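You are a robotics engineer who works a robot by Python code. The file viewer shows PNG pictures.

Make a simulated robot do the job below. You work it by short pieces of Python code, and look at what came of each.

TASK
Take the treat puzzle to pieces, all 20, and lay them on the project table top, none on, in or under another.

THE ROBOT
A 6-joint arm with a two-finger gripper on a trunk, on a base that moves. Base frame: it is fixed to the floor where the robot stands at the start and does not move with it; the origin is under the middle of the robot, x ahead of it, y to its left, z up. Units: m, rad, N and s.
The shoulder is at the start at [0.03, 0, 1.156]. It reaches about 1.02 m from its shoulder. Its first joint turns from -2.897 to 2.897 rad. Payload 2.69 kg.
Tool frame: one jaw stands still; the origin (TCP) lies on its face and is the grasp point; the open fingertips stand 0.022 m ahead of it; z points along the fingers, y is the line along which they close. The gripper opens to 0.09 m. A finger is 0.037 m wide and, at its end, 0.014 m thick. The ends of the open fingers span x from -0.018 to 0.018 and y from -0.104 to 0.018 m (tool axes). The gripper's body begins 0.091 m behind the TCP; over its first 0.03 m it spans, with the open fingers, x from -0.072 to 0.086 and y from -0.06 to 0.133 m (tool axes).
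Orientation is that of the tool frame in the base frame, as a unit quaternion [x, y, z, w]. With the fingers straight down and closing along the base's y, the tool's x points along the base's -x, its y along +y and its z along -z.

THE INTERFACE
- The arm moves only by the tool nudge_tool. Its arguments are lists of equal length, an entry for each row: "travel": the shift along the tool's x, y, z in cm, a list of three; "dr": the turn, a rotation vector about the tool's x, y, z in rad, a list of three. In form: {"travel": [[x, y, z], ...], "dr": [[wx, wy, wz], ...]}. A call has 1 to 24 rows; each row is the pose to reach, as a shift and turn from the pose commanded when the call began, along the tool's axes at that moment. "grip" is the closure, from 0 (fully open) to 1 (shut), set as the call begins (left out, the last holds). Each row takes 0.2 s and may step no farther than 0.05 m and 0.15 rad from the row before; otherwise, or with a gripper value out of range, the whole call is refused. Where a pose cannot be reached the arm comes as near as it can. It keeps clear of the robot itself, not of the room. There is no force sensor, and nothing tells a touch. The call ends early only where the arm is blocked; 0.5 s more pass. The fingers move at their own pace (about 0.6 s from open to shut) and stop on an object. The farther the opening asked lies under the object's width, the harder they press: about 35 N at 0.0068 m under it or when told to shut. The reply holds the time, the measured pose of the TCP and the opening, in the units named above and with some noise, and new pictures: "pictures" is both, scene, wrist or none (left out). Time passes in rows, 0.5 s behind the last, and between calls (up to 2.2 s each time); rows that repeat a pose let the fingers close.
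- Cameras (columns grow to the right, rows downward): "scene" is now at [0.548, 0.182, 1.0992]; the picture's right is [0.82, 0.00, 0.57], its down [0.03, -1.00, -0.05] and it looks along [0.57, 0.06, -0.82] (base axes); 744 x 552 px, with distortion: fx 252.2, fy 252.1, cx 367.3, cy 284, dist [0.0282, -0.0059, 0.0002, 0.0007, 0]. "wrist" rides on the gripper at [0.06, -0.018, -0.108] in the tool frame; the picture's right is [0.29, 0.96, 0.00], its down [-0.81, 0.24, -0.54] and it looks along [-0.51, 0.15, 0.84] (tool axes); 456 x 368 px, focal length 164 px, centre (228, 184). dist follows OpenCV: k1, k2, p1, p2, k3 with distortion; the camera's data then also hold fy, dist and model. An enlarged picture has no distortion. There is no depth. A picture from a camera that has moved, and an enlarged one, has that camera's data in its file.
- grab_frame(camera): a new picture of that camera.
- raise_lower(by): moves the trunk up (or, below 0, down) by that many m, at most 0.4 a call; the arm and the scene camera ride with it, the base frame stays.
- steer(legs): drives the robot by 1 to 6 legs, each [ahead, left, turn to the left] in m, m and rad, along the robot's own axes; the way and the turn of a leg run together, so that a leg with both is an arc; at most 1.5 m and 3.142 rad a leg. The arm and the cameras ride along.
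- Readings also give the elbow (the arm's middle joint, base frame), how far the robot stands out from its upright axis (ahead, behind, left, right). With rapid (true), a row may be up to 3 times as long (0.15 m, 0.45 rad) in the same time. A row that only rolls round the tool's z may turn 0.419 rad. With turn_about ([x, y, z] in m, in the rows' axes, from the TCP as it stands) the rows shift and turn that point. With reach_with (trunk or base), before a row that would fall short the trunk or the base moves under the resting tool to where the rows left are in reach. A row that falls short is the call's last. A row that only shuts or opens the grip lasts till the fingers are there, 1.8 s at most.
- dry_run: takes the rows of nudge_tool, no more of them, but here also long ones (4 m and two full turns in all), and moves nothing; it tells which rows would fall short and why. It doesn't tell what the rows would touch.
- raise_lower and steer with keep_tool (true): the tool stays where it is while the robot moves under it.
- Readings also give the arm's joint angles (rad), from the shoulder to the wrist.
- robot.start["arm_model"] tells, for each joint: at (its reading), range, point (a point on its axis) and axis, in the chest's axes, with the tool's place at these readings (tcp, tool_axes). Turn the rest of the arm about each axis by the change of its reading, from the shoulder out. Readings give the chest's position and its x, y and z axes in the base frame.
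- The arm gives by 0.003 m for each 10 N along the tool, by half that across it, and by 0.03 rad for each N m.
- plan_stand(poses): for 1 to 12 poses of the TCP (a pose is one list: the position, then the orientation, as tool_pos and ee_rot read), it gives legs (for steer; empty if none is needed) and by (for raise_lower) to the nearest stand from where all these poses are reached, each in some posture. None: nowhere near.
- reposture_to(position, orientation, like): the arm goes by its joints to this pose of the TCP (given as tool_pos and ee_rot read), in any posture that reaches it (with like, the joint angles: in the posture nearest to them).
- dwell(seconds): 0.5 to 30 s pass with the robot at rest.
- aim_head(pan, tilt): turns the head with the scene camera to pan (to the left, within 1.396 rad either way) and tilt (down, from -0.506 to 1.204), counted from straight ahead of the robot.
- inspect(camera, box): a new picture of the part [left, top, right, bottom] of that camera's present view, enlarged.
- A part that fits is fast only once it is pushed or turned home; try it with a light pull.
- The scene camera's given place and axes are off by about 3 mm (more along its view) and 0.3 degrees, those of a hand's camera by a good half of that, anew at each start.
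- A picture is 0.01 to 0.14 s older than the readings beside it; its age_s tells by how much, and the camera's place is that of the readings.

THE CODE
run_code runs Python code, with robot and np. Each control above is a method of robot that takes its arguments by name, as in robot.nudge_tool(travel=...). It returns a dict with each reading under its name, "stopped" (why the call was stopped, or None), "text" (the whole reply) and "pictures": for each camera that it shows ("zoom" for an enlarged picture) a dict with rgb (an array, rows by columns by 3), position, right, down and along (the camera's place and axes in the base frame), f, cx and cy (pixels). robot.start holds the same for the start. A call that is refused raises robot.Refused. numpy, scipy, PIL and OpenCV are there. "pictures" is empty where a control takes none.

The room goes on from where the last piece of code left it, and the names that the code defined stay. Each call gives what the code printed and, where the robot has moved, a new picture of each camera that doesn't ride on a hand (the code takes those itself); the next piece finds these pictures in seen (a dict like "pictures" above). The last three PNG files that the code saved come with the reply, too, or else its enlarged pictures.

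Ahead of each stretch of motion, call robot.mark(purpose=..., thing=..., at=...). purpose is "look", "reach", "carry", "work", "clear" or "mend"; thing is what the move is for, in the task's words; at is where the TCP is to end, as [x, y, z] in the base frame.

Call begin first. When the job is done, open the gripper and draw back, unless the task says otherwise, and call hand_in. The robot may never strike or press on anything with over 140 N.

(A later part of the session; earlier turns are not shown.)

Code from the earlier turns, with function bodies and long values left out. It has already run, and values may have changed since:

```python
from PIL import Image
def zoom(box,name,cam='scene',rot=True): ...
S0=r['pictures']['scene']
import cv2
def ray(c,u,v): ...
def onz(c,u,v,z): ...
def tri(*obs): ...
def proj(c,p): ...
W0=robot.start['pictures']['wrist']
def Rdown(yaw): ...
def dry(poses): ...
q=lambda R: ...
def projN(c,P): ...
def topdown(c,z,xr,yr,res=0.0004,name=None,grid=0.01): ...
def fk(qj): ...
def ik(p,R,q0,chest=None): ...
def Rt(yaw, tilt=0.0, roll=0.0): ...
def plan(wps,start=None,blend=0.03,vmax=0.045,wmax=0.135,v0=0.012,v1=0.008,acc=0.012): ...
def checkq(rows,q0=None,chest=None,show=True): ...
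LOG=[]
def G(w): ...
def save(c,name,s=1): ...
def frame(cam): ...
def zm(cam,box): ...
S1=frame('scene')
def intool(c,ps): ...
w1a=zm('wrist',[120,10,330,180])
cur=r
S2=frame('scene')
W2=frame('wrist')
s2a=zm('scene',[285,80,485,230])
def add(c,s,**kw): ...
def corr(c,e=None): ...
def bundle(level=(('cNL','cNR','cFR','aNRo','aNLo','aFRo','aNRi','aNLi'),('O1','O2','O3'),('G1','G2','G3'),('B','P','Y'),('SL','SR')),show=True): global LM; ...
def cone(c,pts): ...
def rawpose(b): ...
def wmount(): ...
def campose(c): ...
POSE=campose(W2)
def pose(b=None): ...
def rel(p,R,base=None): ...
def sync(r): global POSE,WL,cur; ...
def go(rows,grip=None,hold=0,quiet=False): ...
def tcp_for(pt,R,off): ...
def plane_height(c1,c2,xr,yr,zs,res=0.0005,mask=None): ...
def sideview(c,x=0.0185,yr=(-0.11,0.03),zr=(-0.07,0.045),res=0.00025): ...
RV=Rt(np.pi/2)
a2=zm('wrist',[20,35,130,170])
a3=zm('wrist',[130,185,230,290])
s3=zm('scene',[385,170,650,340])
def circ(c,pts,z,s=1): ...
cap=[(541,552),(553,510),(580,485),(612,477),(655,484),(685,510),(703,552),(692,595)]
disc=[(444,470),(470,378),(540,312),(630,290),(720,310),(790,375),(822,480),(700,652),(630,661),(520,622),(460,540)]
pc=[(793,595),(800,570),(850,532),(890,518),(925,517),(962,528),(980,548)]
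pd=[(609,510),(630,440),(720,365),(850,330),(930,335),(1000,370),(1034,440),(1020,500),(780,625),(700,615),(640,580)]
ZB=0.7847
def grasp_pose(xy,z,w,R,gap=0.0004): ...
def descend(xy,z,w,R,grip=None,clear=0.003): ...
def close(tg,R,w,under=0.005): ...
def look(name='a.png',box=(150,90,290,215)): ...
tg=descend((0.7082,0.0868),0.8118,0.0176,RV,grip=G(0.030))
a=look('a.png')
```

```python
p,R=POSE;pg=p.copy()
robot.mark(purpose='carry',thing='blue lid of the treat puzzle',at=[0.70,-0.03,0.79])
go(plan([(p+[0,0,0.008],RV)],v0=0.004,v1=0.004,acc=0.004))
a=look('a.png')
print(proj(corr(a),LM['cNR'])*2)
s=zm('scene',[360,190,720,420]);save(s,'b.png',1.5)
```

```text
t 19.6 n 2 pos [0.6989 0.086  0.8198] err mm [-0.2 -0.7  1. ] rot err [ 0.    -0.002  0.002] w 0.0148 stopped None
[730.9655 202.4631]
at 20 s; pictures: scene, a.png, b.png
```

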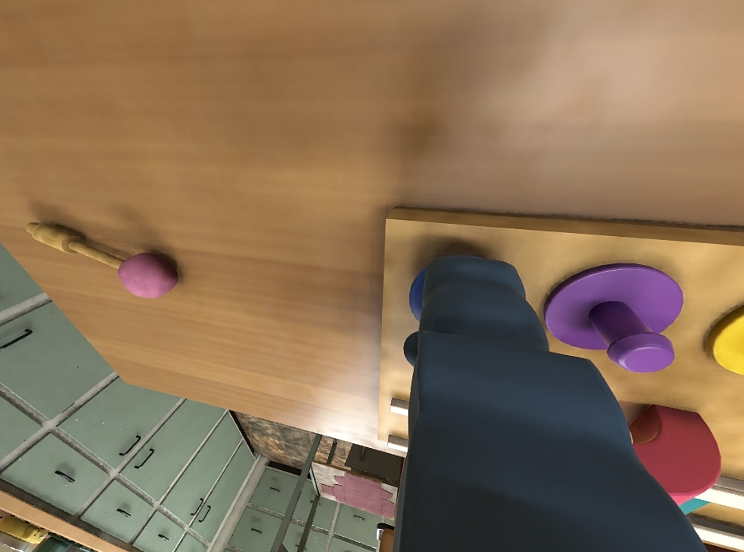

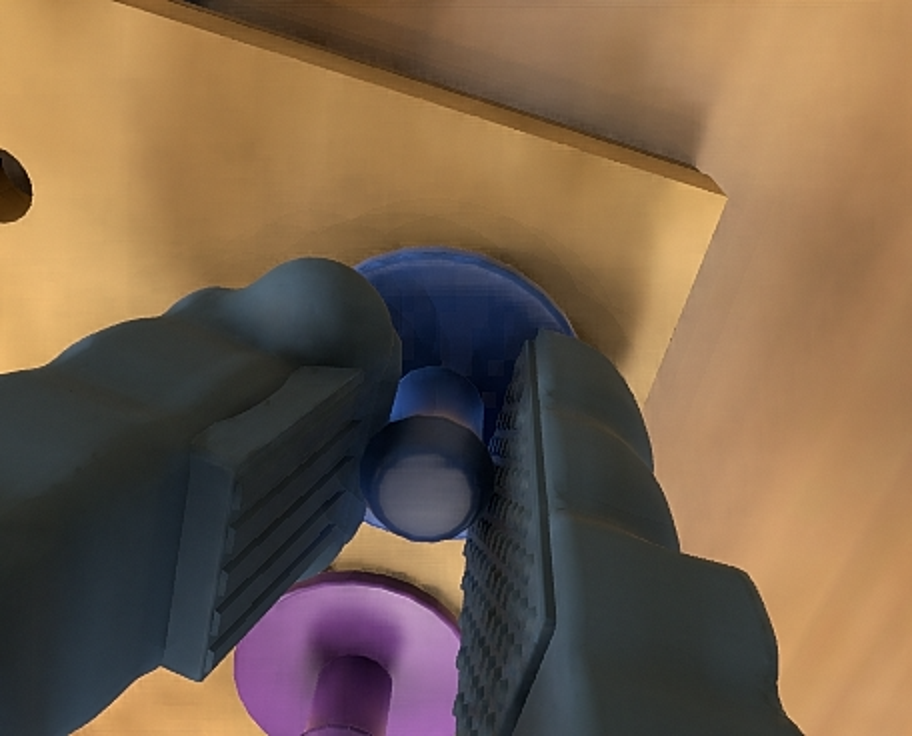

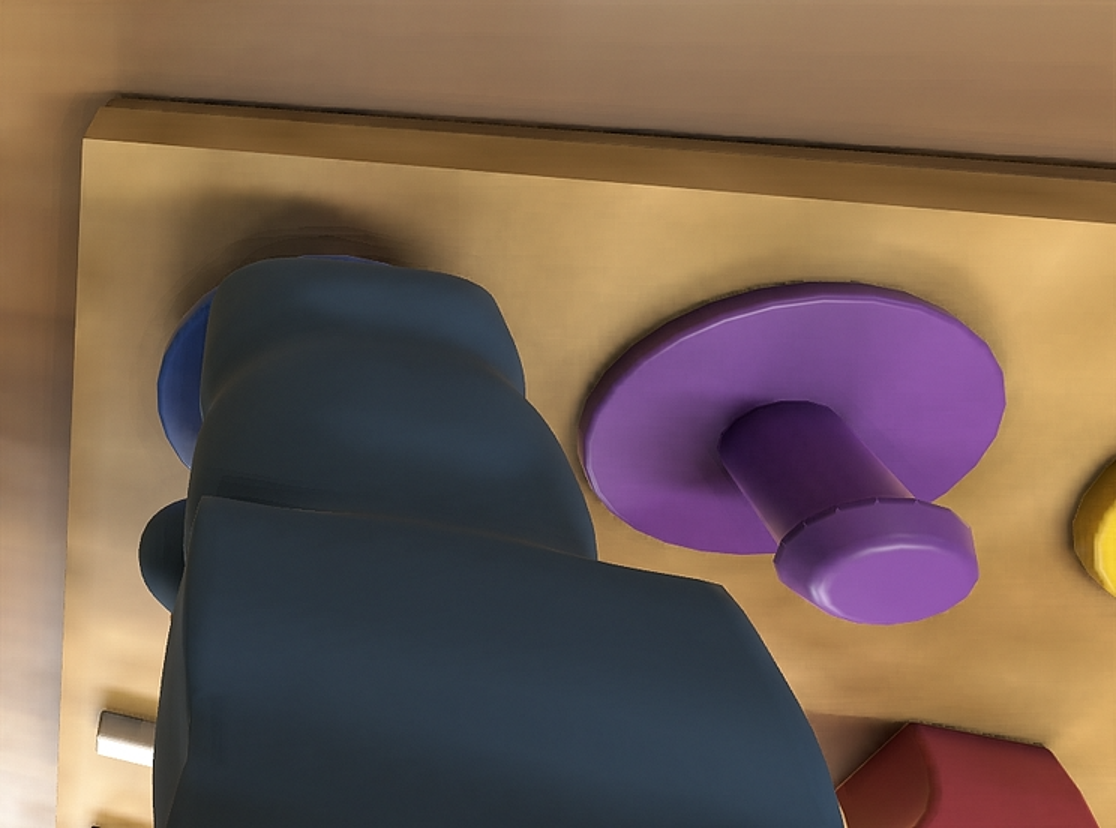

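```python
p,R=POSE
go(plan([([p[0],p[1],0.852],RV),([0.70,-0.02,0.852],RV),([0.70,-0.02,0.825],RV)],blend=[0.015,0.02],v0=0.01))
W=frame('wrist');save(W,'w.png',2)
def zoomat(cam,pt,rad=0.04,name=None,s=1.5):
    c=frame(cam);uv=proj(corr(c),pt);d=np.linalg.norm(np.array(pt)-c['position'])
    co=(np.array(pt)-c['position'])@np.array(c['along'])/d
    h=max(c['f']*rad/d/co**1.5,c['rgb'].shape[0]/12);H,Wd=c['rgb'].shape[:2];w=h*Wd/H
    box=[max(0,uv[0]-w),max(0,uv[1]-h),min(Wd,uv[0]+w),min(H,uv[1]+h)]
    z=zm(cam,box)
    if name: save(z,name,s)
    return z
s=zoomat('scene',[0.7082,0.0868,ZB],0.04,'a.png')
a=zoomat('wrist',[0.7082,0.0868,ZB],0.04,'b.png',2)
```

```text
t 21.8 n 6 pos [ 0.703  -0.0182  0.825 ] err mm [ 3.   1.8 -0. ] rot err [ 0.001  0.006 -0.006] w 0.0148 stopped None
at 22 s; pictures: scene, w.png, a.png, b.png
```

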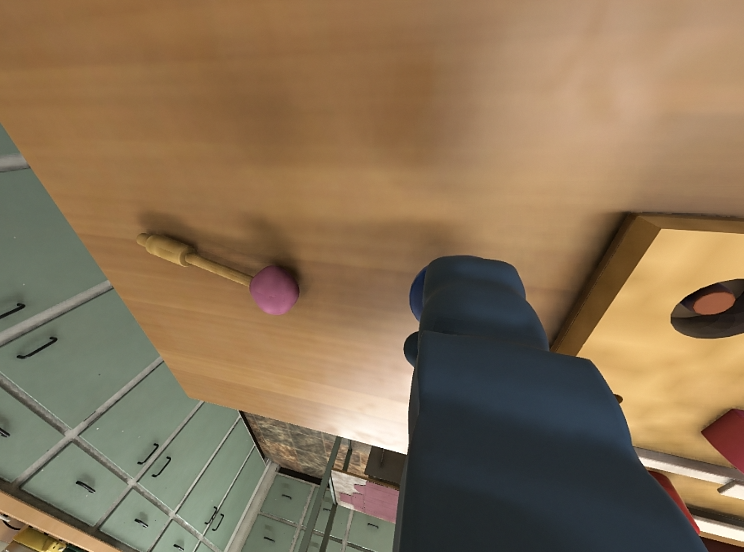

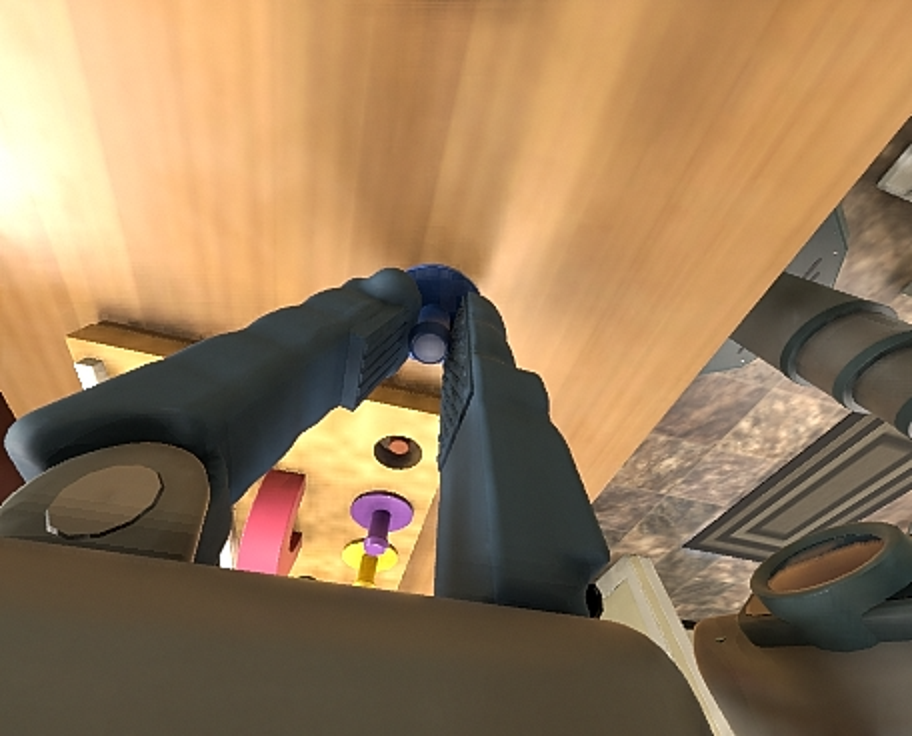

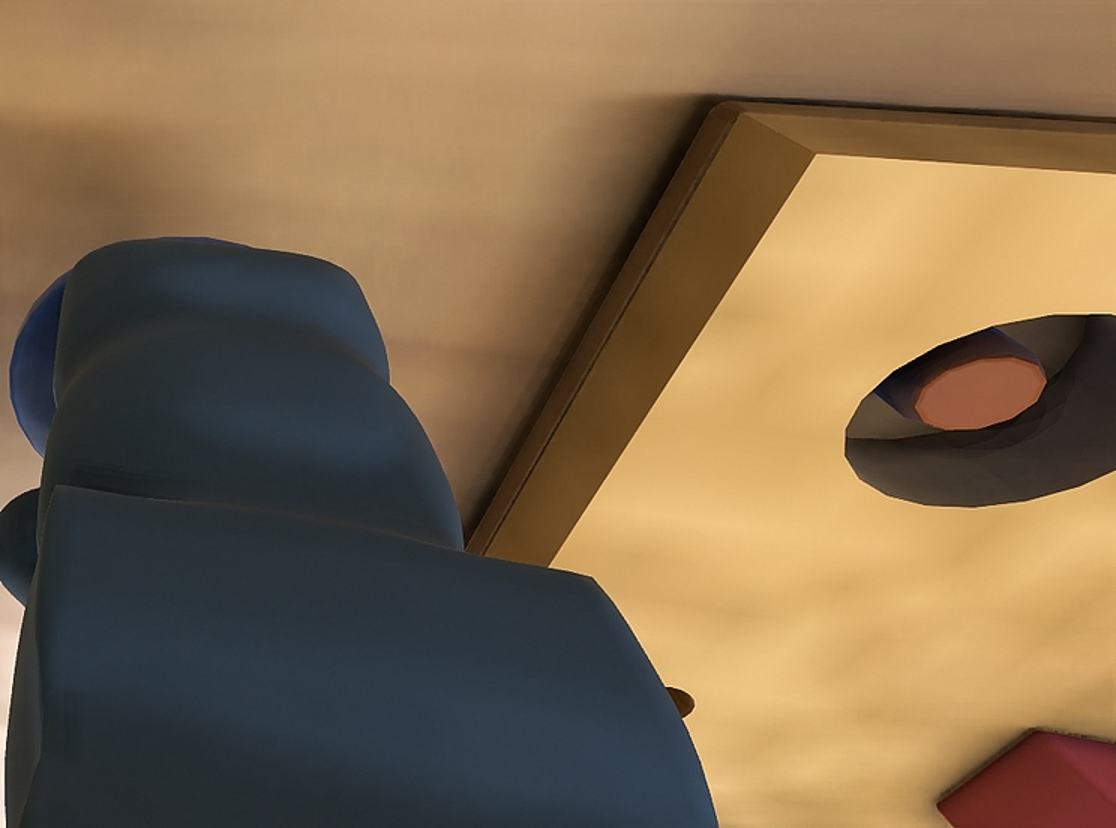

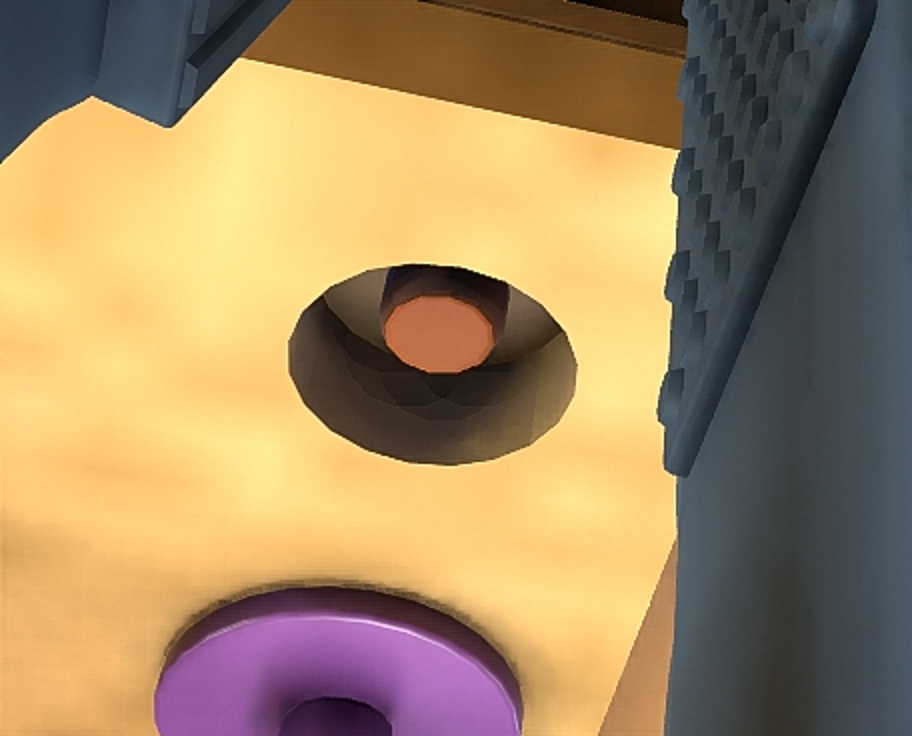

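```python
print('corner',onz(corr(s),816/1.5,154/1.5,ZB),LM['cNR'])
print('layer', tri((corr(s),741/1.5,113/1.5),(corr(w1a),1093/2.5,185/2.5)),'bottom',tri((corr(s),718/1.5,102/1.5),(corr(w1a),1090/2.5,158/2.5)))
rimw=[(288,352),(301,312),(360,273),(420,264),(500,280),(560,330),(577,370),(560,421),(500,457),(445,465),(360,447),(305,400)]
rims=[(845,445),(862,402),(925,352),(1000,324),(1090,314),(1030,501),(968,507),(880,492)]
print('rim',circ(a,rimw,ZB,2),circ(s,rims,ZB,1.5))
tt=tri((corr(a),440/2,334/2),(corr(s),980/1.5,394/1.5));print('treat top',tt)
topw=[(383,328),(397,304),(435,293),(475,305),(496,338),(484,364),(443,374),(400,360)]
print('top circle',circ(a,topw,tt[0][2],2))
for z in (0.766,0.768,0.770,0.772): print('floor',z,circ(a,[(324,295),(345,332),(385,360),(500,365),(530,355),(562,333)],z,2),circ(s,[(848,437),(890,440),(935,436),(1055,378),(1078,350),(1088,320)],z,1.5))
for z in (0.776,0.778,0.780): print('side',z,onz(corr(a),380/2,312/2,z),onz(corr(a),509/2,312/2,z))
a4=zoomat('wrist',[0.7082,0.0868,ZB-0.005],0.02,None)
im=(255*(a4['rgb']/255.)**0.6).astype(np.uint8);Image.fromarray(im).resize((1140,920),Image.BICUBIC).save('a.png')
s4=zm('scene',[620,250,744,342]);im=(255*(s4['rgb']/255.)**0.6).astype(np.uint8);Image.fromarray(im).resize((1116,828),Image.BICUBIC).save('b.png')
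s5=zm('scene',[560,195,684,287]);im=(255*(s5['rgb']/255.)**0.6).astype(np.uint8);Image.fromarray(im).resize((1116,828),Image.BICUBIC).save('c.png')
```

```text
corner [0.6761 0.0484 0.7847] [0.6759 0.0481 0.7846]
layer (array([0.6763, 0.0485, 0.7686]), [0.0005, 0.0005]) bottom (array([0.6771, 0.0496, 0.7609]), [0.0009, 0.0009])
rim (array([0.7105, 0.0876]), np.float64(0.015927201181240438)) (array([0.7089, 0.0869]), np.float64(0.016060282490407515))
treat top (array([0.7102, 0.0894, 0.7775]), [0.0003, 0.0003])
top circle (array([0.7102, 0.0899]), np.float64(0.0065435594613123755))
floor 0.766 (array([0.7102, 0.0935]), np.float64(0.015443553788784273)) (array([0.7115, 0.0911]), np.float64(0.015989699367289095))
floor 0.768 (array([0.7104, 0.0915]), np.float64(0.015259673908170212)) (array([0.7104, 0.0892]), np.float64(0.01575734659212304))
floor 0.77 (array([0.7105, 0.0894]), np.float64(0.015075794027642397)) (array([0.7094, 0.0874]), np.float64(0.01552499381695585))
floor 0.772 (array([0.7106, 0.0874]), np.float64(0.014891914147036278)) (array([0.7083, 0.0855]), np.float64(0.015292641041729393))
side 0.776 [0.7174 0.0898 0.776 ] [0.7032 0.0857 0.776 ]
side 0.778 [0.7175 0.0877 0.778 ] [0.7034 0.0836 0.778 ]
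side 0.78 [0.7175 0.0856 0.78  ] [0.7037 0.0816 0.78  ]
at 22 s; pictures: a.png, b.png, c.png
```

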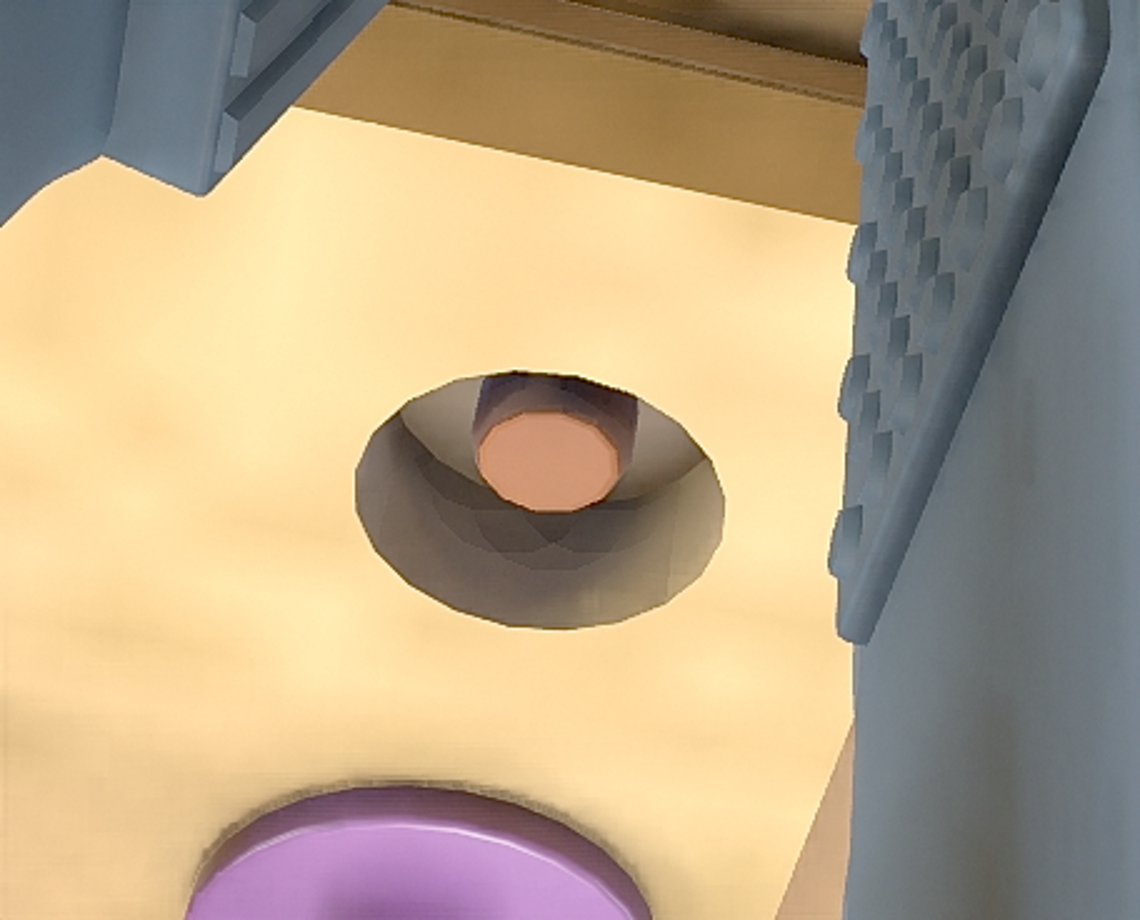

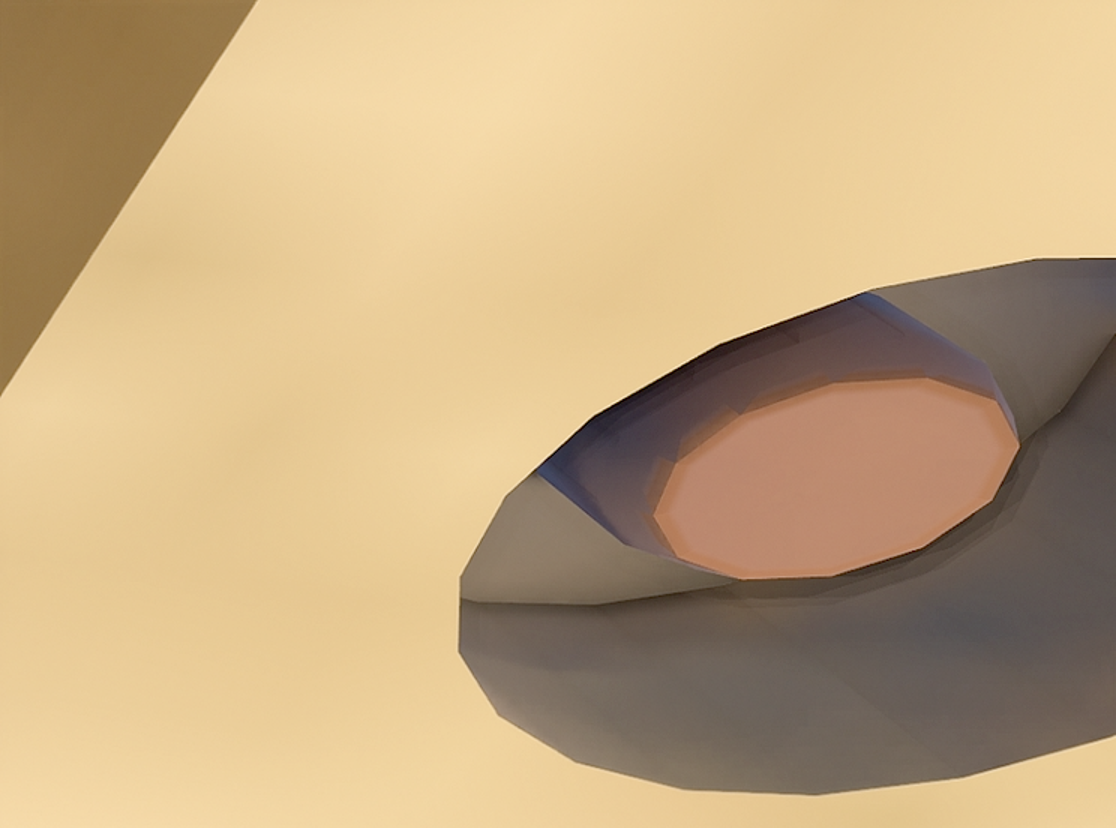

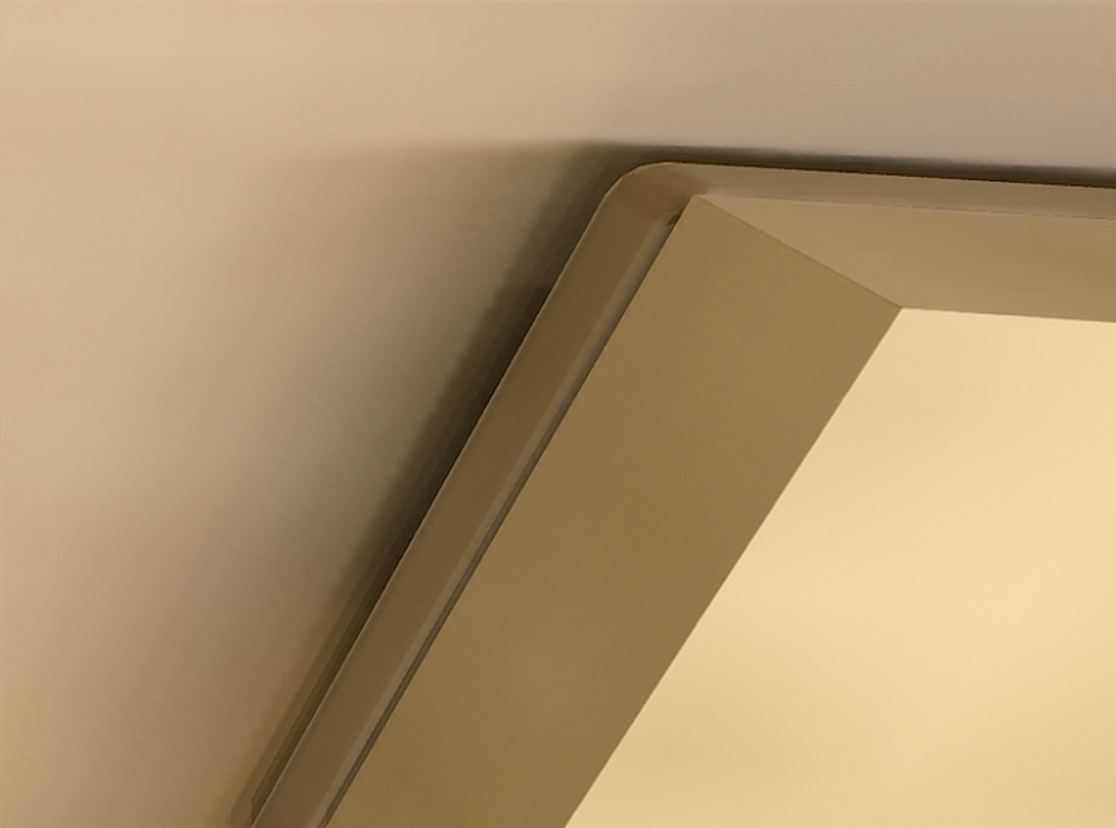

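```python
ZT=0.760
go(plan([([0.70,-0.035,0.805],RV),([0.70,-0.035,0.791],RV)],blend=0.006,v1=0.003,acc=0.006))
a=look('a.png')
robot.mark(purpose='clear',thing='blue lid of the treat puzzle',at=[0.697,-0.035,0.85])
p,R=POSE
go([(p+R[:,1]*0.0005,R),(p+R[:,1]*0.002,R)],grip=G(0.030))
b=look('b.png')
```

```text
t 23.1 n 4 pos [ 0.6961 -0.0364  0.7916] err mm [-3.9 -1.4  0.6] rot err [0.    0.001 0.002] w 0.0148 stopped None
t 24.2 n 2 pos [ 0.6955 -0.0361  0.7909] err mm [ 1.4  0.2 -0.7] rot err [ 0.    -0.001 -0.001] w 0.0295 stopped None
at 24 s; pictures: scene, a.png, b.png
```

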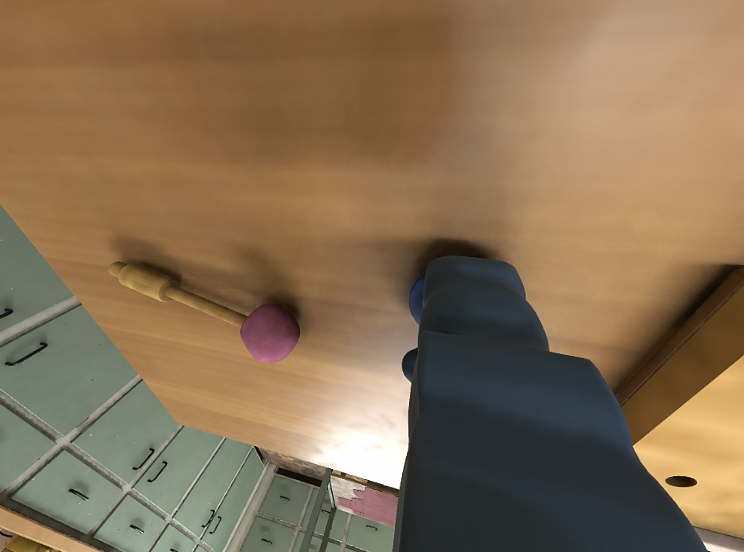

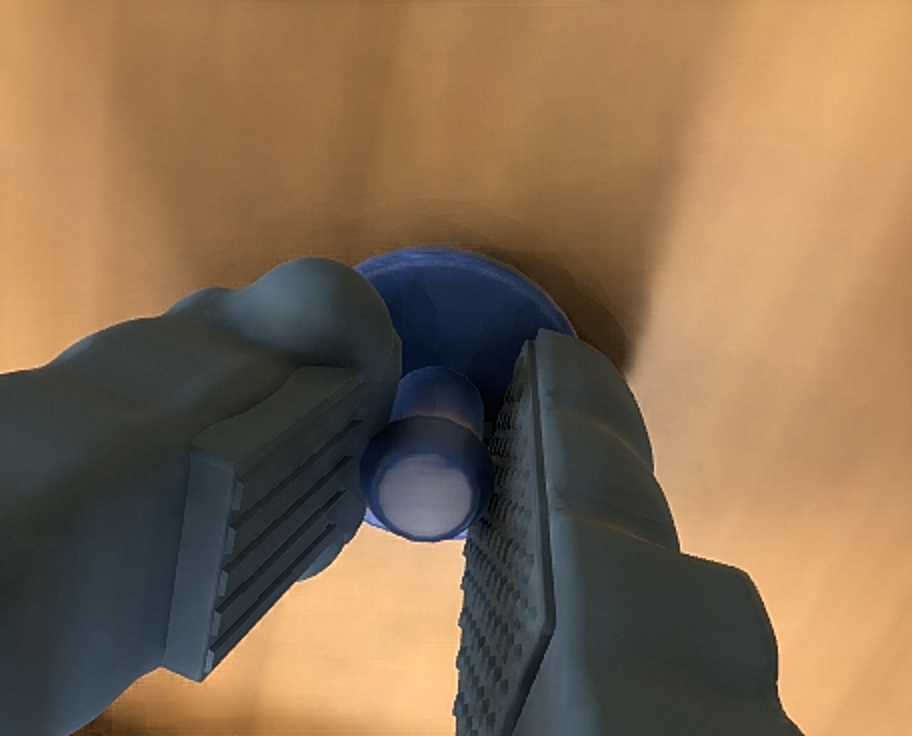

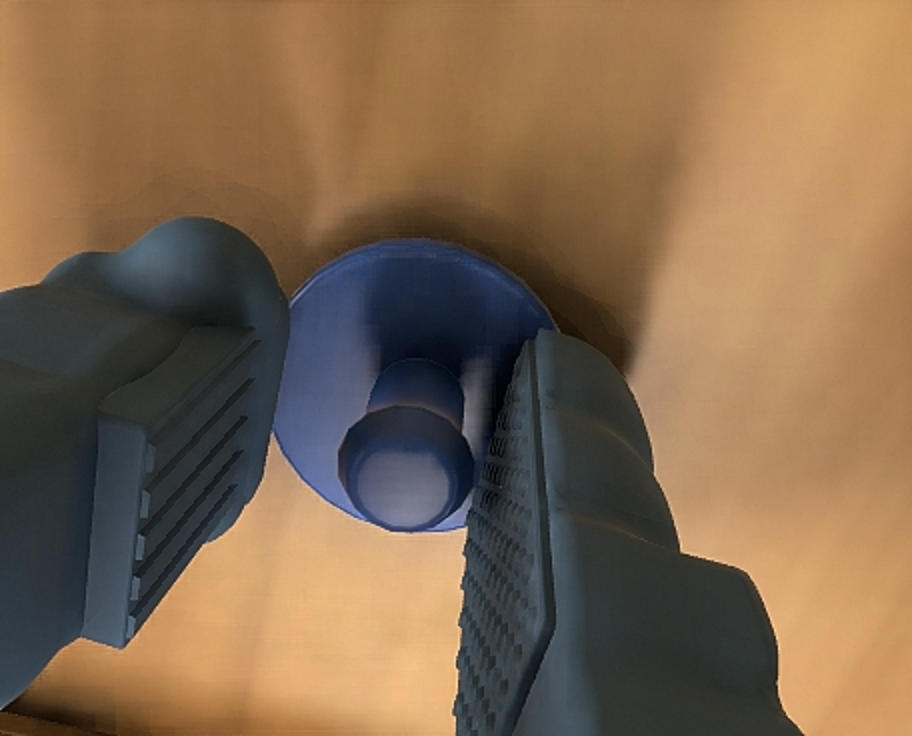

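```python
for L in LOG:
    qj=np.array(L['joint angles']);pp,RR=fk(qj);Rc=np.array(L['chest axes']).T
    print(L['time_s'],np.array(L['tool_pos']),((Rc@pp+np.array(L['chest position'])-L['tool_pos'])*1000).round(1),qj,L['chest position'],L['chest axes'][2],L['robot x, y, heading'])
for i in range(3):
    c=frame('wrist');print(c['position'],c['age_s'])
print(WL['position'],WL['age_s'])
disc=[(276,400),(290,298),(340,258),(415,238),(490,258),(545,305),(300,478),(350,517),(440,531)]
cap=[(338,470),(345,438),(372,411),(410,405),(445,417),(468,447),(474,480)]
for z in (0.766,0.768,0.770): print(z,circ(b,disc,z,2),circ(b,cap,z+0.0215,2))
```

```text
4.2 [0.7434 0.0346 0.9336] [-3.6 -0.6  4.3] [ 0.19   1.061  0.     1.218  0.937  1.07  -2.103] [0.0042, -0.0007, 1.1565] [0.0041, -0.0006, 1.0] [0.0004, -0.0006, 0.001]
6.9 [0.7592 0.0799 0.8899] [-3.2 -0.9  3.4] [ 0.122  1.164  0.     1.133  0.969  1.023 -2.082] [0.0038, -0.0005, 1.1565] [0.0038, -0.0003, 1.0] [0.0003, -0.0006, 0.001]
7.9 [0.7595 0.0786 0.8894] [-3.1  0.4  3.6] [ 0.122  1.164  0.     1.133  0.969  1.023 -2.084] [0.0043, -0.0005, 1.1565] [0.0042, -0.0003, 1.0] [0.0004, -0.0006, 0.001]
9.3 [0.7594 0.0791 0.9495] [-2.6 -0.3  3.1] [ 0.122  1.063  0.     1.166  0.937  1.059 -2.023] [0.0042, -0.0004, 1.1565] [0.0042, -0.0003, 1.0] [0.0004, -0.0006, 0.001]
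12.3 [ 0.7266 -0.1353  0.8289] [-3.5 -0.9  4.6] [ 0.005  1.3    0.     0.927 -0.653  1.154 -1.009] [0.0045, -0.0003, 1.1565] [0.0044, -0.0002, 1.0] [0.0004, -0.0006, 0.001]
13.5 [ 0.7249 -0.1341  0.7868] [-2.5 -0.7  2.4] [ 0.     1.388  0.     0.871 -0.674  1.131 -0.984] [0.0045, -0.0002, 1.1565] [0.0044, -0.0001, 1.0] [0.0004, -0.0006, 0.001]
14.2 [ 0.7246 -0.134   0.7868] [-2.2 -0.5  3. ] [ 0.     1.391  0.     0.862 -0.668  1.14  -0.983] [0.0044, -0.0003, 1.1565] [0.0043, -0.0001, 1.0] [0.0004, -0.0006, 0.001]
17.3 [0.6974 0.0848 0.8586] [-3.6  0.3  1.6] [-0.126  1.04   0.     1.288  0.003  0.815 -1.449] [0.0041, 0.001, 1.1557] [0.0041, 0.0004, 1.0] [0.0004, -0.0006, 0.001]
18.4 [0.7005 0.0866 0.8106] [-4.9 -0.6  2.5] [-0.127  1.124  0.     1.257  0.002  0.756 -1.445] [0.004, 0.0012, 1.1557] [0.004, 0.0005, 1.0] [0.0004, -0.0006, 0.001]
18.9 [0.7006 0.0868 0.8107] [-4.3  0.3  3. ] [-0.129  1.124  0.     1.255  0.     0.757 -1.443] [0.0041, 0.0011, 1.1557] [0.004, 0.0004, 1.0] [0.0004, -0.0006, 0.001]
19.6 [0.6982 0.0872 0.8203] [-2.6 -0.3  2.1] [-0.129  1.107  0.     1.264  0.     0.766 -1.443] [0.0041, 0.0011, 1.1557] [0.0041, 0.0005, 1.0] [0.0004, -0.0006, 0.001]
21.8 [ 0.7014 -0.0187  0.8246] [-3.1  0.2  3.1] [ 0.028  1.096  0.     1.271  0.     0.778 -1.592] [0.0042, 0.0005, 1.1557] [0.0042, -0.0001, 1.0] [0.0004, -0.0006, 0.001]
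23.1 [ 0.6952 -0.0361  0.7917] [-0.3 -0.8  2.3] [ 0.054  1.147  0.     1.272  0.     0.719 -1.628] [0.0055, -0.0008, 1.1563] [0.0042, -0.0002, 1.0] [0.0004, -0.0006, 0.001]
24.2 [ 0.6949 -0.0362  0.7906] [-0.9 -0.5  4.2] [ 0.054  1.143  0.     1.279  0.     0.714 -1.627] [0.0054, -0.0007, 1.1563] [0.0041, -0.0002, 1.0] [0.0004, -0.0006, 0.001]
[ 0.7139 -0.0967  0.8993] 0.025
[ 0.7139 -0.0967  0.8993] 0.025
[ 0.7139 -0.0967  0.8993] 0.025
[ 0.7139 -0.0967  0.8993] 0.025
0.766 (array([ 0.708 , -0.0361]), np.float64(0.023370183257231617)) (array([ 0.7085, -0.0356]), np.float64(0.00892010308104562))
0.768 (array([ 0.708, -0.037]), np.float64(0.023021564470368155)) (array([ 0.7086, -0.0367]), np.float64(0.00876162630409242))
0.77 (array([ 0.7081, -0.0379]), np.float64(0.02267294568350061)) (array([ 0.7087, -0.0378]), np.float64(0.00860314952714588))
at 24 s; pictures: none, as the robot has not moved
```

```python
def hover_to(xy,z,w,R,thing,up=0.86,h=0.045,grip=None,first=None):
    p,R0=POSE;tg=grasp_pose(xy,z,w,R);hov=tg+R[:,1]*0.003-R[:,2]*h
    top=max(up,hov[2]+0.012)
    wps=[(np.r_[p[:2],top] if first is None else first,R0),(hov-R[:,2]*(top-hov[2])/-R[2,2],R),(hov,R)]
    rows=plan(wps,blend=[0.035,0.02],v0=0.01,v1=0.008);checkq(rows,show=False)
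    robot.mark(purpose='reach',thing=thing,at=tg.tolist())
    go(rows,grip=grip)
def overlay(c,circles,name,s=2):
    im=np.array(Image.fromarray(c['rgb']).resize((int(c['rgb'].shape[1]*s),int(c['rgb'].shape[0]*s)),Image.BICUBIC))
    im=(255*(im/255.)**0.8).astype(np.uint8)
    for (x,y,z,r) in circles:
        t=np.linspace(0,2*np.pi,24,endpoint=False);P=np.stack([x+r*np.cos(t),y+r*np.sin(t),z+0*t],-1)
        for u,v in projN(corr(c),P)*s: cv2.circle(im,(int(round(u)),int(round(v))),1,(0,255,0),-1)
        u,v=proj(corr(c),[x,y,z])*s;cv2.drawMarker(im,(int(round(u)),int(round(v))),(255,255,255),cv2.MARKER_CROSS,8,1)
        print('centre px',round(u),round(v))
    Image.fromarray(im).save(name)
hover_to(LM['P'][:2],0.8118,0.0176,RV,'purple lid of the treat puzzle')
a=zoomat('wrist',LM['P']-[0,0,0.01],0.03)
x,y=LM['P'][:2];overlay(a,[(x,y,0.7885,0.023),(x,y,0.810,0.0088)],'a.png')
```

```text
t 27.2 n 9 pos [0.6929 0.1485 0.8556] err mm [-2.7 -0.7 -1.2] rot err [ 0.    -0.002  0.002] w 0.0295 stopped None
centre px 466 312
centre px 448 396
at 27 s; pictures: scene, a.png
```

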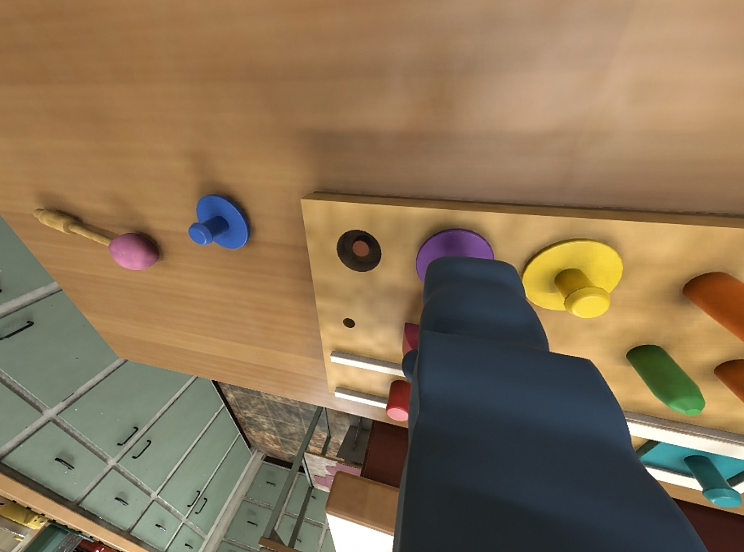

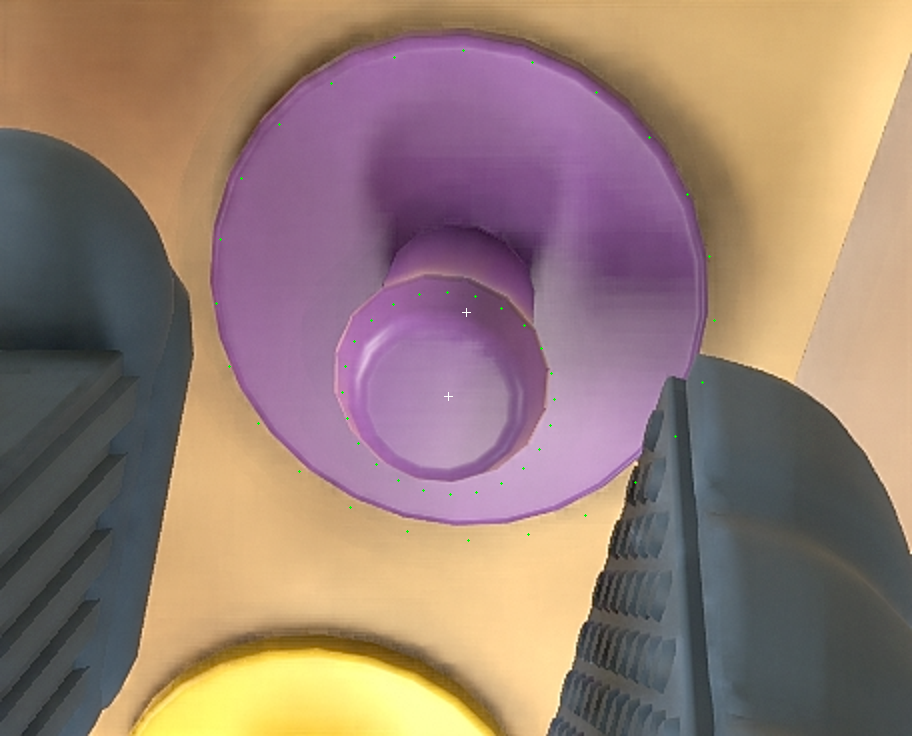

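```python
xy=onz(corr(a),441/2,378/2,0.810)[:2];print(xy)
tg=descend(xy,0.8120,0.0176,RV)
close(tg,RV,0.0176)
b=look('a.png')
assert cur['grip_width']>0.0135
p,R=POSE;off_z=p[2]
robot.mark(purpose='carry',thing='purple lid of the treat puzzle',at=[0.912,0.45,0.79])
go(plan([(p+[0,0,0.012],RV,0.008),([p[0],p[1],0.90],RV)],blend=0.004,v0=0.005,v1=0.012))
b=look('b.png')
```

```text
[0.7087 0.1478]
t 28.5 n 4 pos [0.7004 0.1485 0.8133] err mm [0.9 0.7 1.3] rot err [-0.     0.002  0.002] w 0.0295 stopped None
t 29.0 n 2 pos [0.7001 0.1489 0.812 ] err mm [0.5 1.1 0. ] rot err [-0.002  0.002  0.003] w 0.0148 stopped None
t 30.5 n 5 pos [0.6989 0.1482 0.899 ] err mm [-1.2 -0.7 -1. ] rot err [-0.002 -0.005 -0.003] w 0.0145 stopped None
at 30 s; pictures: scene, a.png, b.png
```

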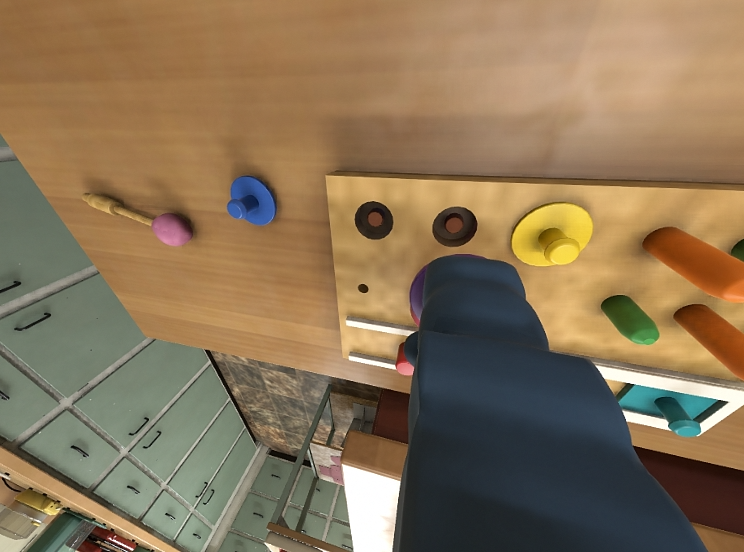

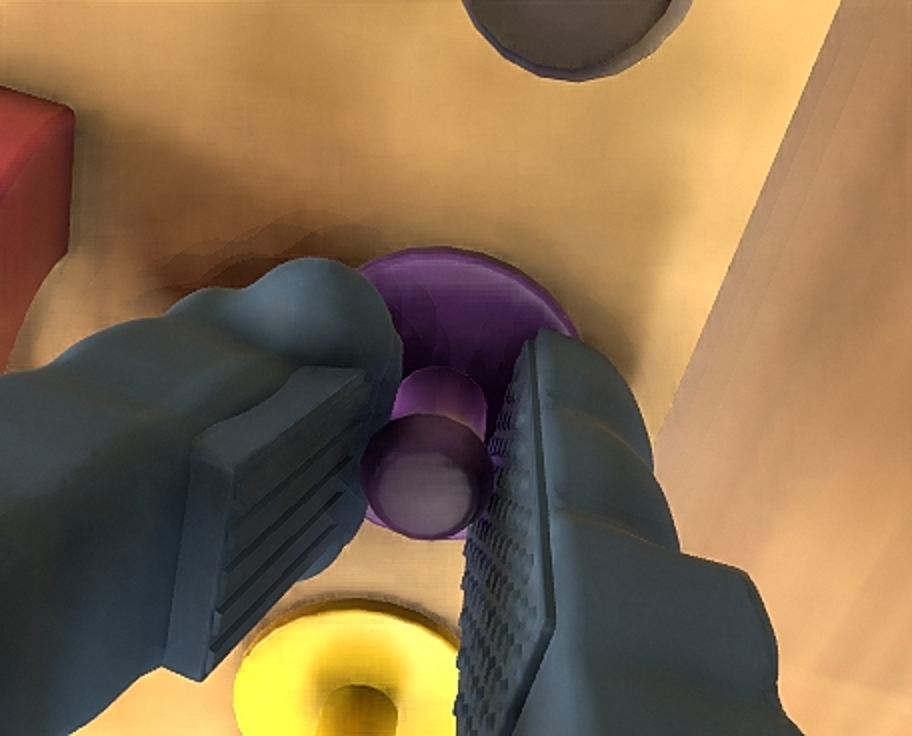

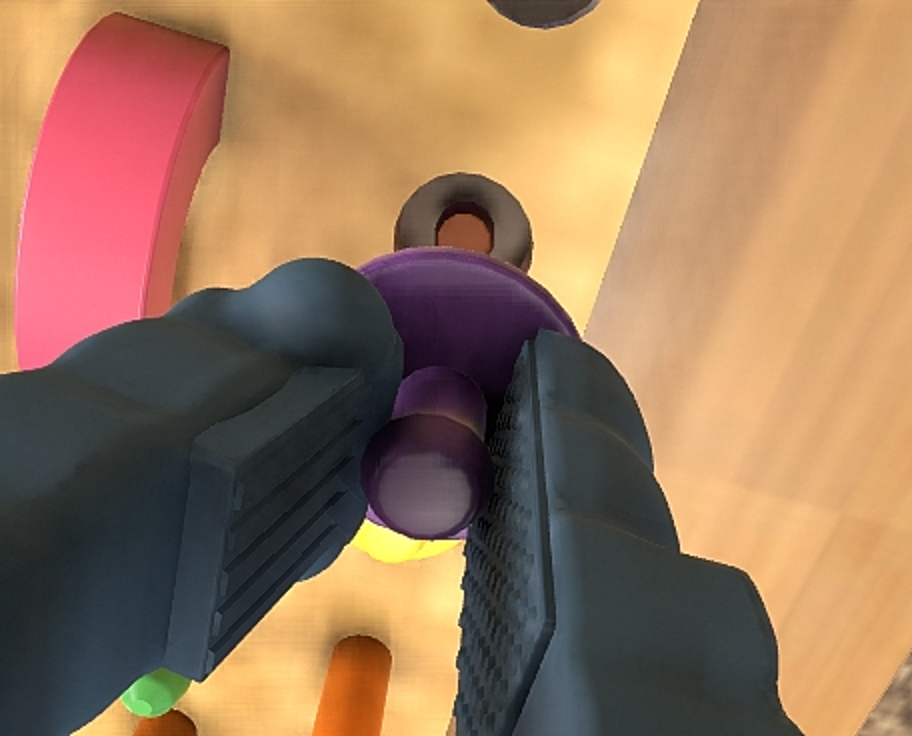

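```python
S=frame('scene')
print('top corner',tri((corr(S0),490,365),(corr(W2),38,83),(corr(S),341,461)))
print('slab bottom',tri((corr(S0),472,363),(corr(W2),54,57.5),(corr(S),347,432)))
print('far edge',[onz(corr(S0),u,v,ZT) for u,v in [(435,38),(440,300),(445,550)]])
print('near edge',[onz(corr(S0),u,v,ZT) for u,v in [(180,0),(170,280),(160,550)]])
print('left edge',[onz(corr(S0),u,v,ZT) for u,v in [(390,0),(435,38)]], [onz(corr(S1),u,v,ZT) for u,v in [(313,215),(323,358)]])
print('cabinet front',[onz(corr(W0),u/2,v/2,0.0) for u,v in [(326,158),(470,208),(655,268)]])
```

```text
top corner (array([0.9818, 0.0681, 0.8571]), [0.0033, 0.0027, 0.0023])
slab bottom (array([0.9775, 0.0655, 0.8242]), [0.0026, 0.0006, 0.0027])
far edge [array([0.9646, 0.746 , 0.76  ]), array([0.9699, 0.1833, 0.76  ]), array([ 0.9655, -0.2887,  0.76  ])]
near edge [array([0.5304, 0.5213, 0.76  ]), array([0.5307, 0.2054, 0.76  ]), array([ 0.5352, -0.0639,  0.76  ])]
left edge [array([0.8389, 0.7423, 0.76  ]), array([0.9646, 0.746 , 0.76  ])] [array([0.5295, 0.7394, 0.76  ]), array([0.9629, 0.7373, 0.76  ])]
cabinet front [array([ 0.5458, -0.311 ,  0.    ]), array([0.55  , 0.1248, 0.    ]), array([0.5438, 0.7826, 0.    ])]
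at 30 s; pictures: none, as the robot has not moved
```

```python
ZI=0.857
print('mug base',[onz(corr(S0),u,v,ZI) for u,v in [(500,135),(505,122),(512,155)]])
print('mug rim',tri((corr(S0),567,110),(corr(S1),375,455)),tri((corr(S0),567,110),(corr(S2),682,310)))
print('jar base',[onz(corr(S0),u,v,ZI) for u,v in [(508,298),(512,282),(512,316)]])
print('machine base',[onz(corr(S0),u,v,ZI) for u,v in [(528,12),(529,98)]])
print('slab edge',[onz(corr(S0),u,v,ZI) for u,v in [(481,0),(484,180),(490,365)]],[onz(corr(S1),u,v,ZI) for u,v in [(362,342),(330,460)]])
```

```text
mug base [array([1.0352, 0.505 , 0.857 ]), array([1.0555, 0.5393, 0.857 ]), array([1.0807, 0.48  , 0.857 ])]
mug rim (array([1.0637, 0.5048, 0.9533]), [0.0004, 0.0004]) (array([1.0503, 0.4955, 0.9589]), [0.0013, 0.0013])
jar base [array([1.0475, 0.1872, 0.857 ]), array([1.065 , 0.2186, 0.857 ]), array([1.06  , 0.1526, 0.857 ])]
machine base [array([1.171, 0.847, 0.857]), array([1.1648, 0.6393, 0.857 ])]
slab edge [array([0.9766, 0.7396, 0.857 ]), array([0.9761, 0.3995, 0.857 ]), array([0.9776, 0.0714, 0.857 ])] [array([0.964 , 0.8759, 0.857 ]), array([1.0729, 0.4899, 0.857 ])]
at 30 s; pictures: none, as the robot has not moved
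```

```python
robot.mark(purpose='carry',thing='purple lid of the treat puzzle',at=[0.876,0.435,0.79])
r=robot.steer(legs=[[0.175,0.29,0.0]]);print(r['text']);sync(r);print(POSE)
save(WL,'w.png',2)
Sd=frame('scene')
```

```text
time_s: 33.0
tool_pos: [0.8738, 0.4377, 0.9004]
ee_rot: [-0.707, 0.708, -0.002, 0.0]
grip_width: 0.0145
joint angles: [-0.22, 1.0, 0.0, 1.241, -0.005, 0.892, -1.346]
elbow: [0.5588, 0.3702, 1.3449]
trunk travel left (down, up): [-0.225, 0.315]
robot x, y, heading: [0.1753, 0.287, 0.001]
stands out: [0.759, 0.27, 0.27, 0.27]
chest position: [0.1781, 0.2901, 1.1565]
chest axes: [[1.0, 0.0026, -0.0042], [-0.0026, 1.0, -0.001], [0.0042, 0.001, 1.0]]
head pan, tilt: [0.251, 0.599]
(array([0.8721, 0.4388, 0.8981]), array([[-0.0022, -1.    ,  0.0042],
       [-1.    ,  0.0022, -0.0033],
       [ 0.0033, -0.0042, -1.    ]]))
at 33 s; pictures: scene, w.png
```

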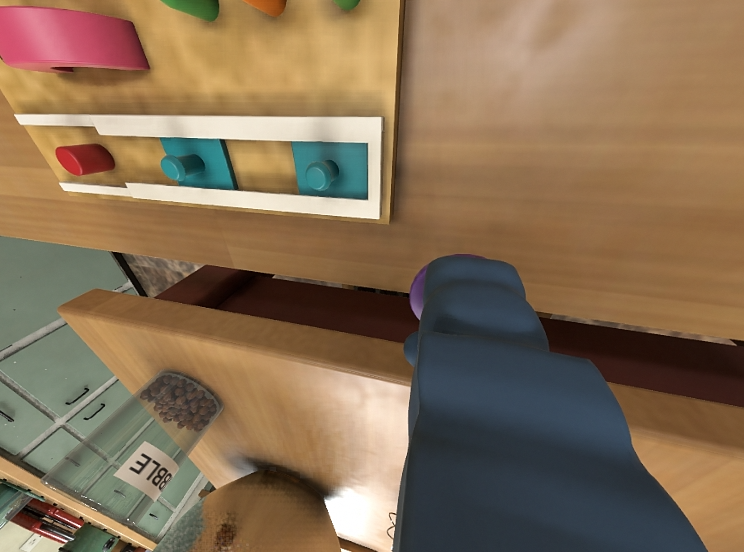

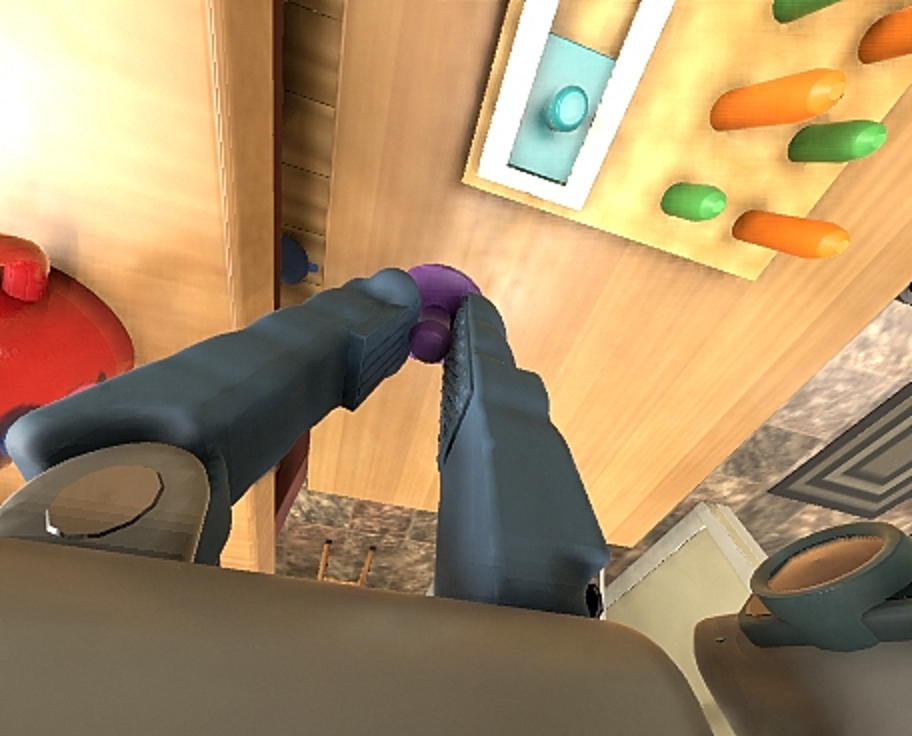

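```python
p,R=POSE;cw=corr(WL);ot=R.T@(cw['position']-p)
for u,v in [(5,440),(20,412),(150,362),(250,312)]:
    d=R.T@ray(cw,u/2,v/2)[1];print((u,v),[(ot+d*(x-ot[0])/d[0]).round(3) for x in (0.025,0.0185,0.01)])
wa=zm('wrist',[222,0,450,150]);save(wa,'a.png',2.5)
sa=zm('scene',[0,30,410,240]);save(sa,'b.png',1.5)
sb=zm('scene',[150,100,410,235])
for c,s in ((wa,2.5),(sa,1.5)):
    print({k:(proj(corr(c),v)*s).round(0).tolist() for k,v in LM.items() if np.all(proj(corr(c),v)>0) and np.all(proj(corr(c),v)<c['rgb'].shape[1::-1])})
topdown(corr(sa),0.7943,(0.79,0.90),(0.04,0.40),0.00025,'c.png')
```

```text
(5, 440) [array([ 0.025, -0.053, -0.086]), array([ 0.019, -0.059, -0.082]), array([ 0.01 , -0.068, -0.076])]
(20, 412) [array([ 0.025, -0.055, -0.083]), array([ 0.019, -0.062, -0.078]), array([ 0.01 , -0.071, -0.071])]
(150, 362) [array([ 0.025, -0.051, -0.071]), array([ 0.019, -0.057, -0.064]), array([ 0.01 , -0.065, -0.054])]
(250, 312) [array([ 0.025, -0.048, -0.052]), array([ 0.019, -0.053, -0.041]), array([ 0.01 , -0.061, -0.027])]
{'G1': [1080.0, 355.0], 'G2': [681.0, 520.0], 'O1': [987.0, 619.0], 'O3': [977.0, 229.0], 'SL': [320.0, 266.0], 'cNL': [772.0, 702.0], 'rNL': [337.0, 525.0]}
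{'Rd': [193.0, 447.0], 'SL': [854.0, 480.0], 'SR': [460.0, 460.0], 'aFRo': [158.0, 205.0], 'aNLi': [307.0, 76.0], 'aNLo': [370.0, 72.0], 'aNRi': [153.0, 91.0], 'aNRo': [102.0, 96.0], 'cFR': [191.0, 536.0], 'hole': [16.0, 160.0], 'lip': [274.0, 371.0], 'rNL': [1039.0, 317.0]}
at 33 s; pictures: a.png, b.png, c.png
```

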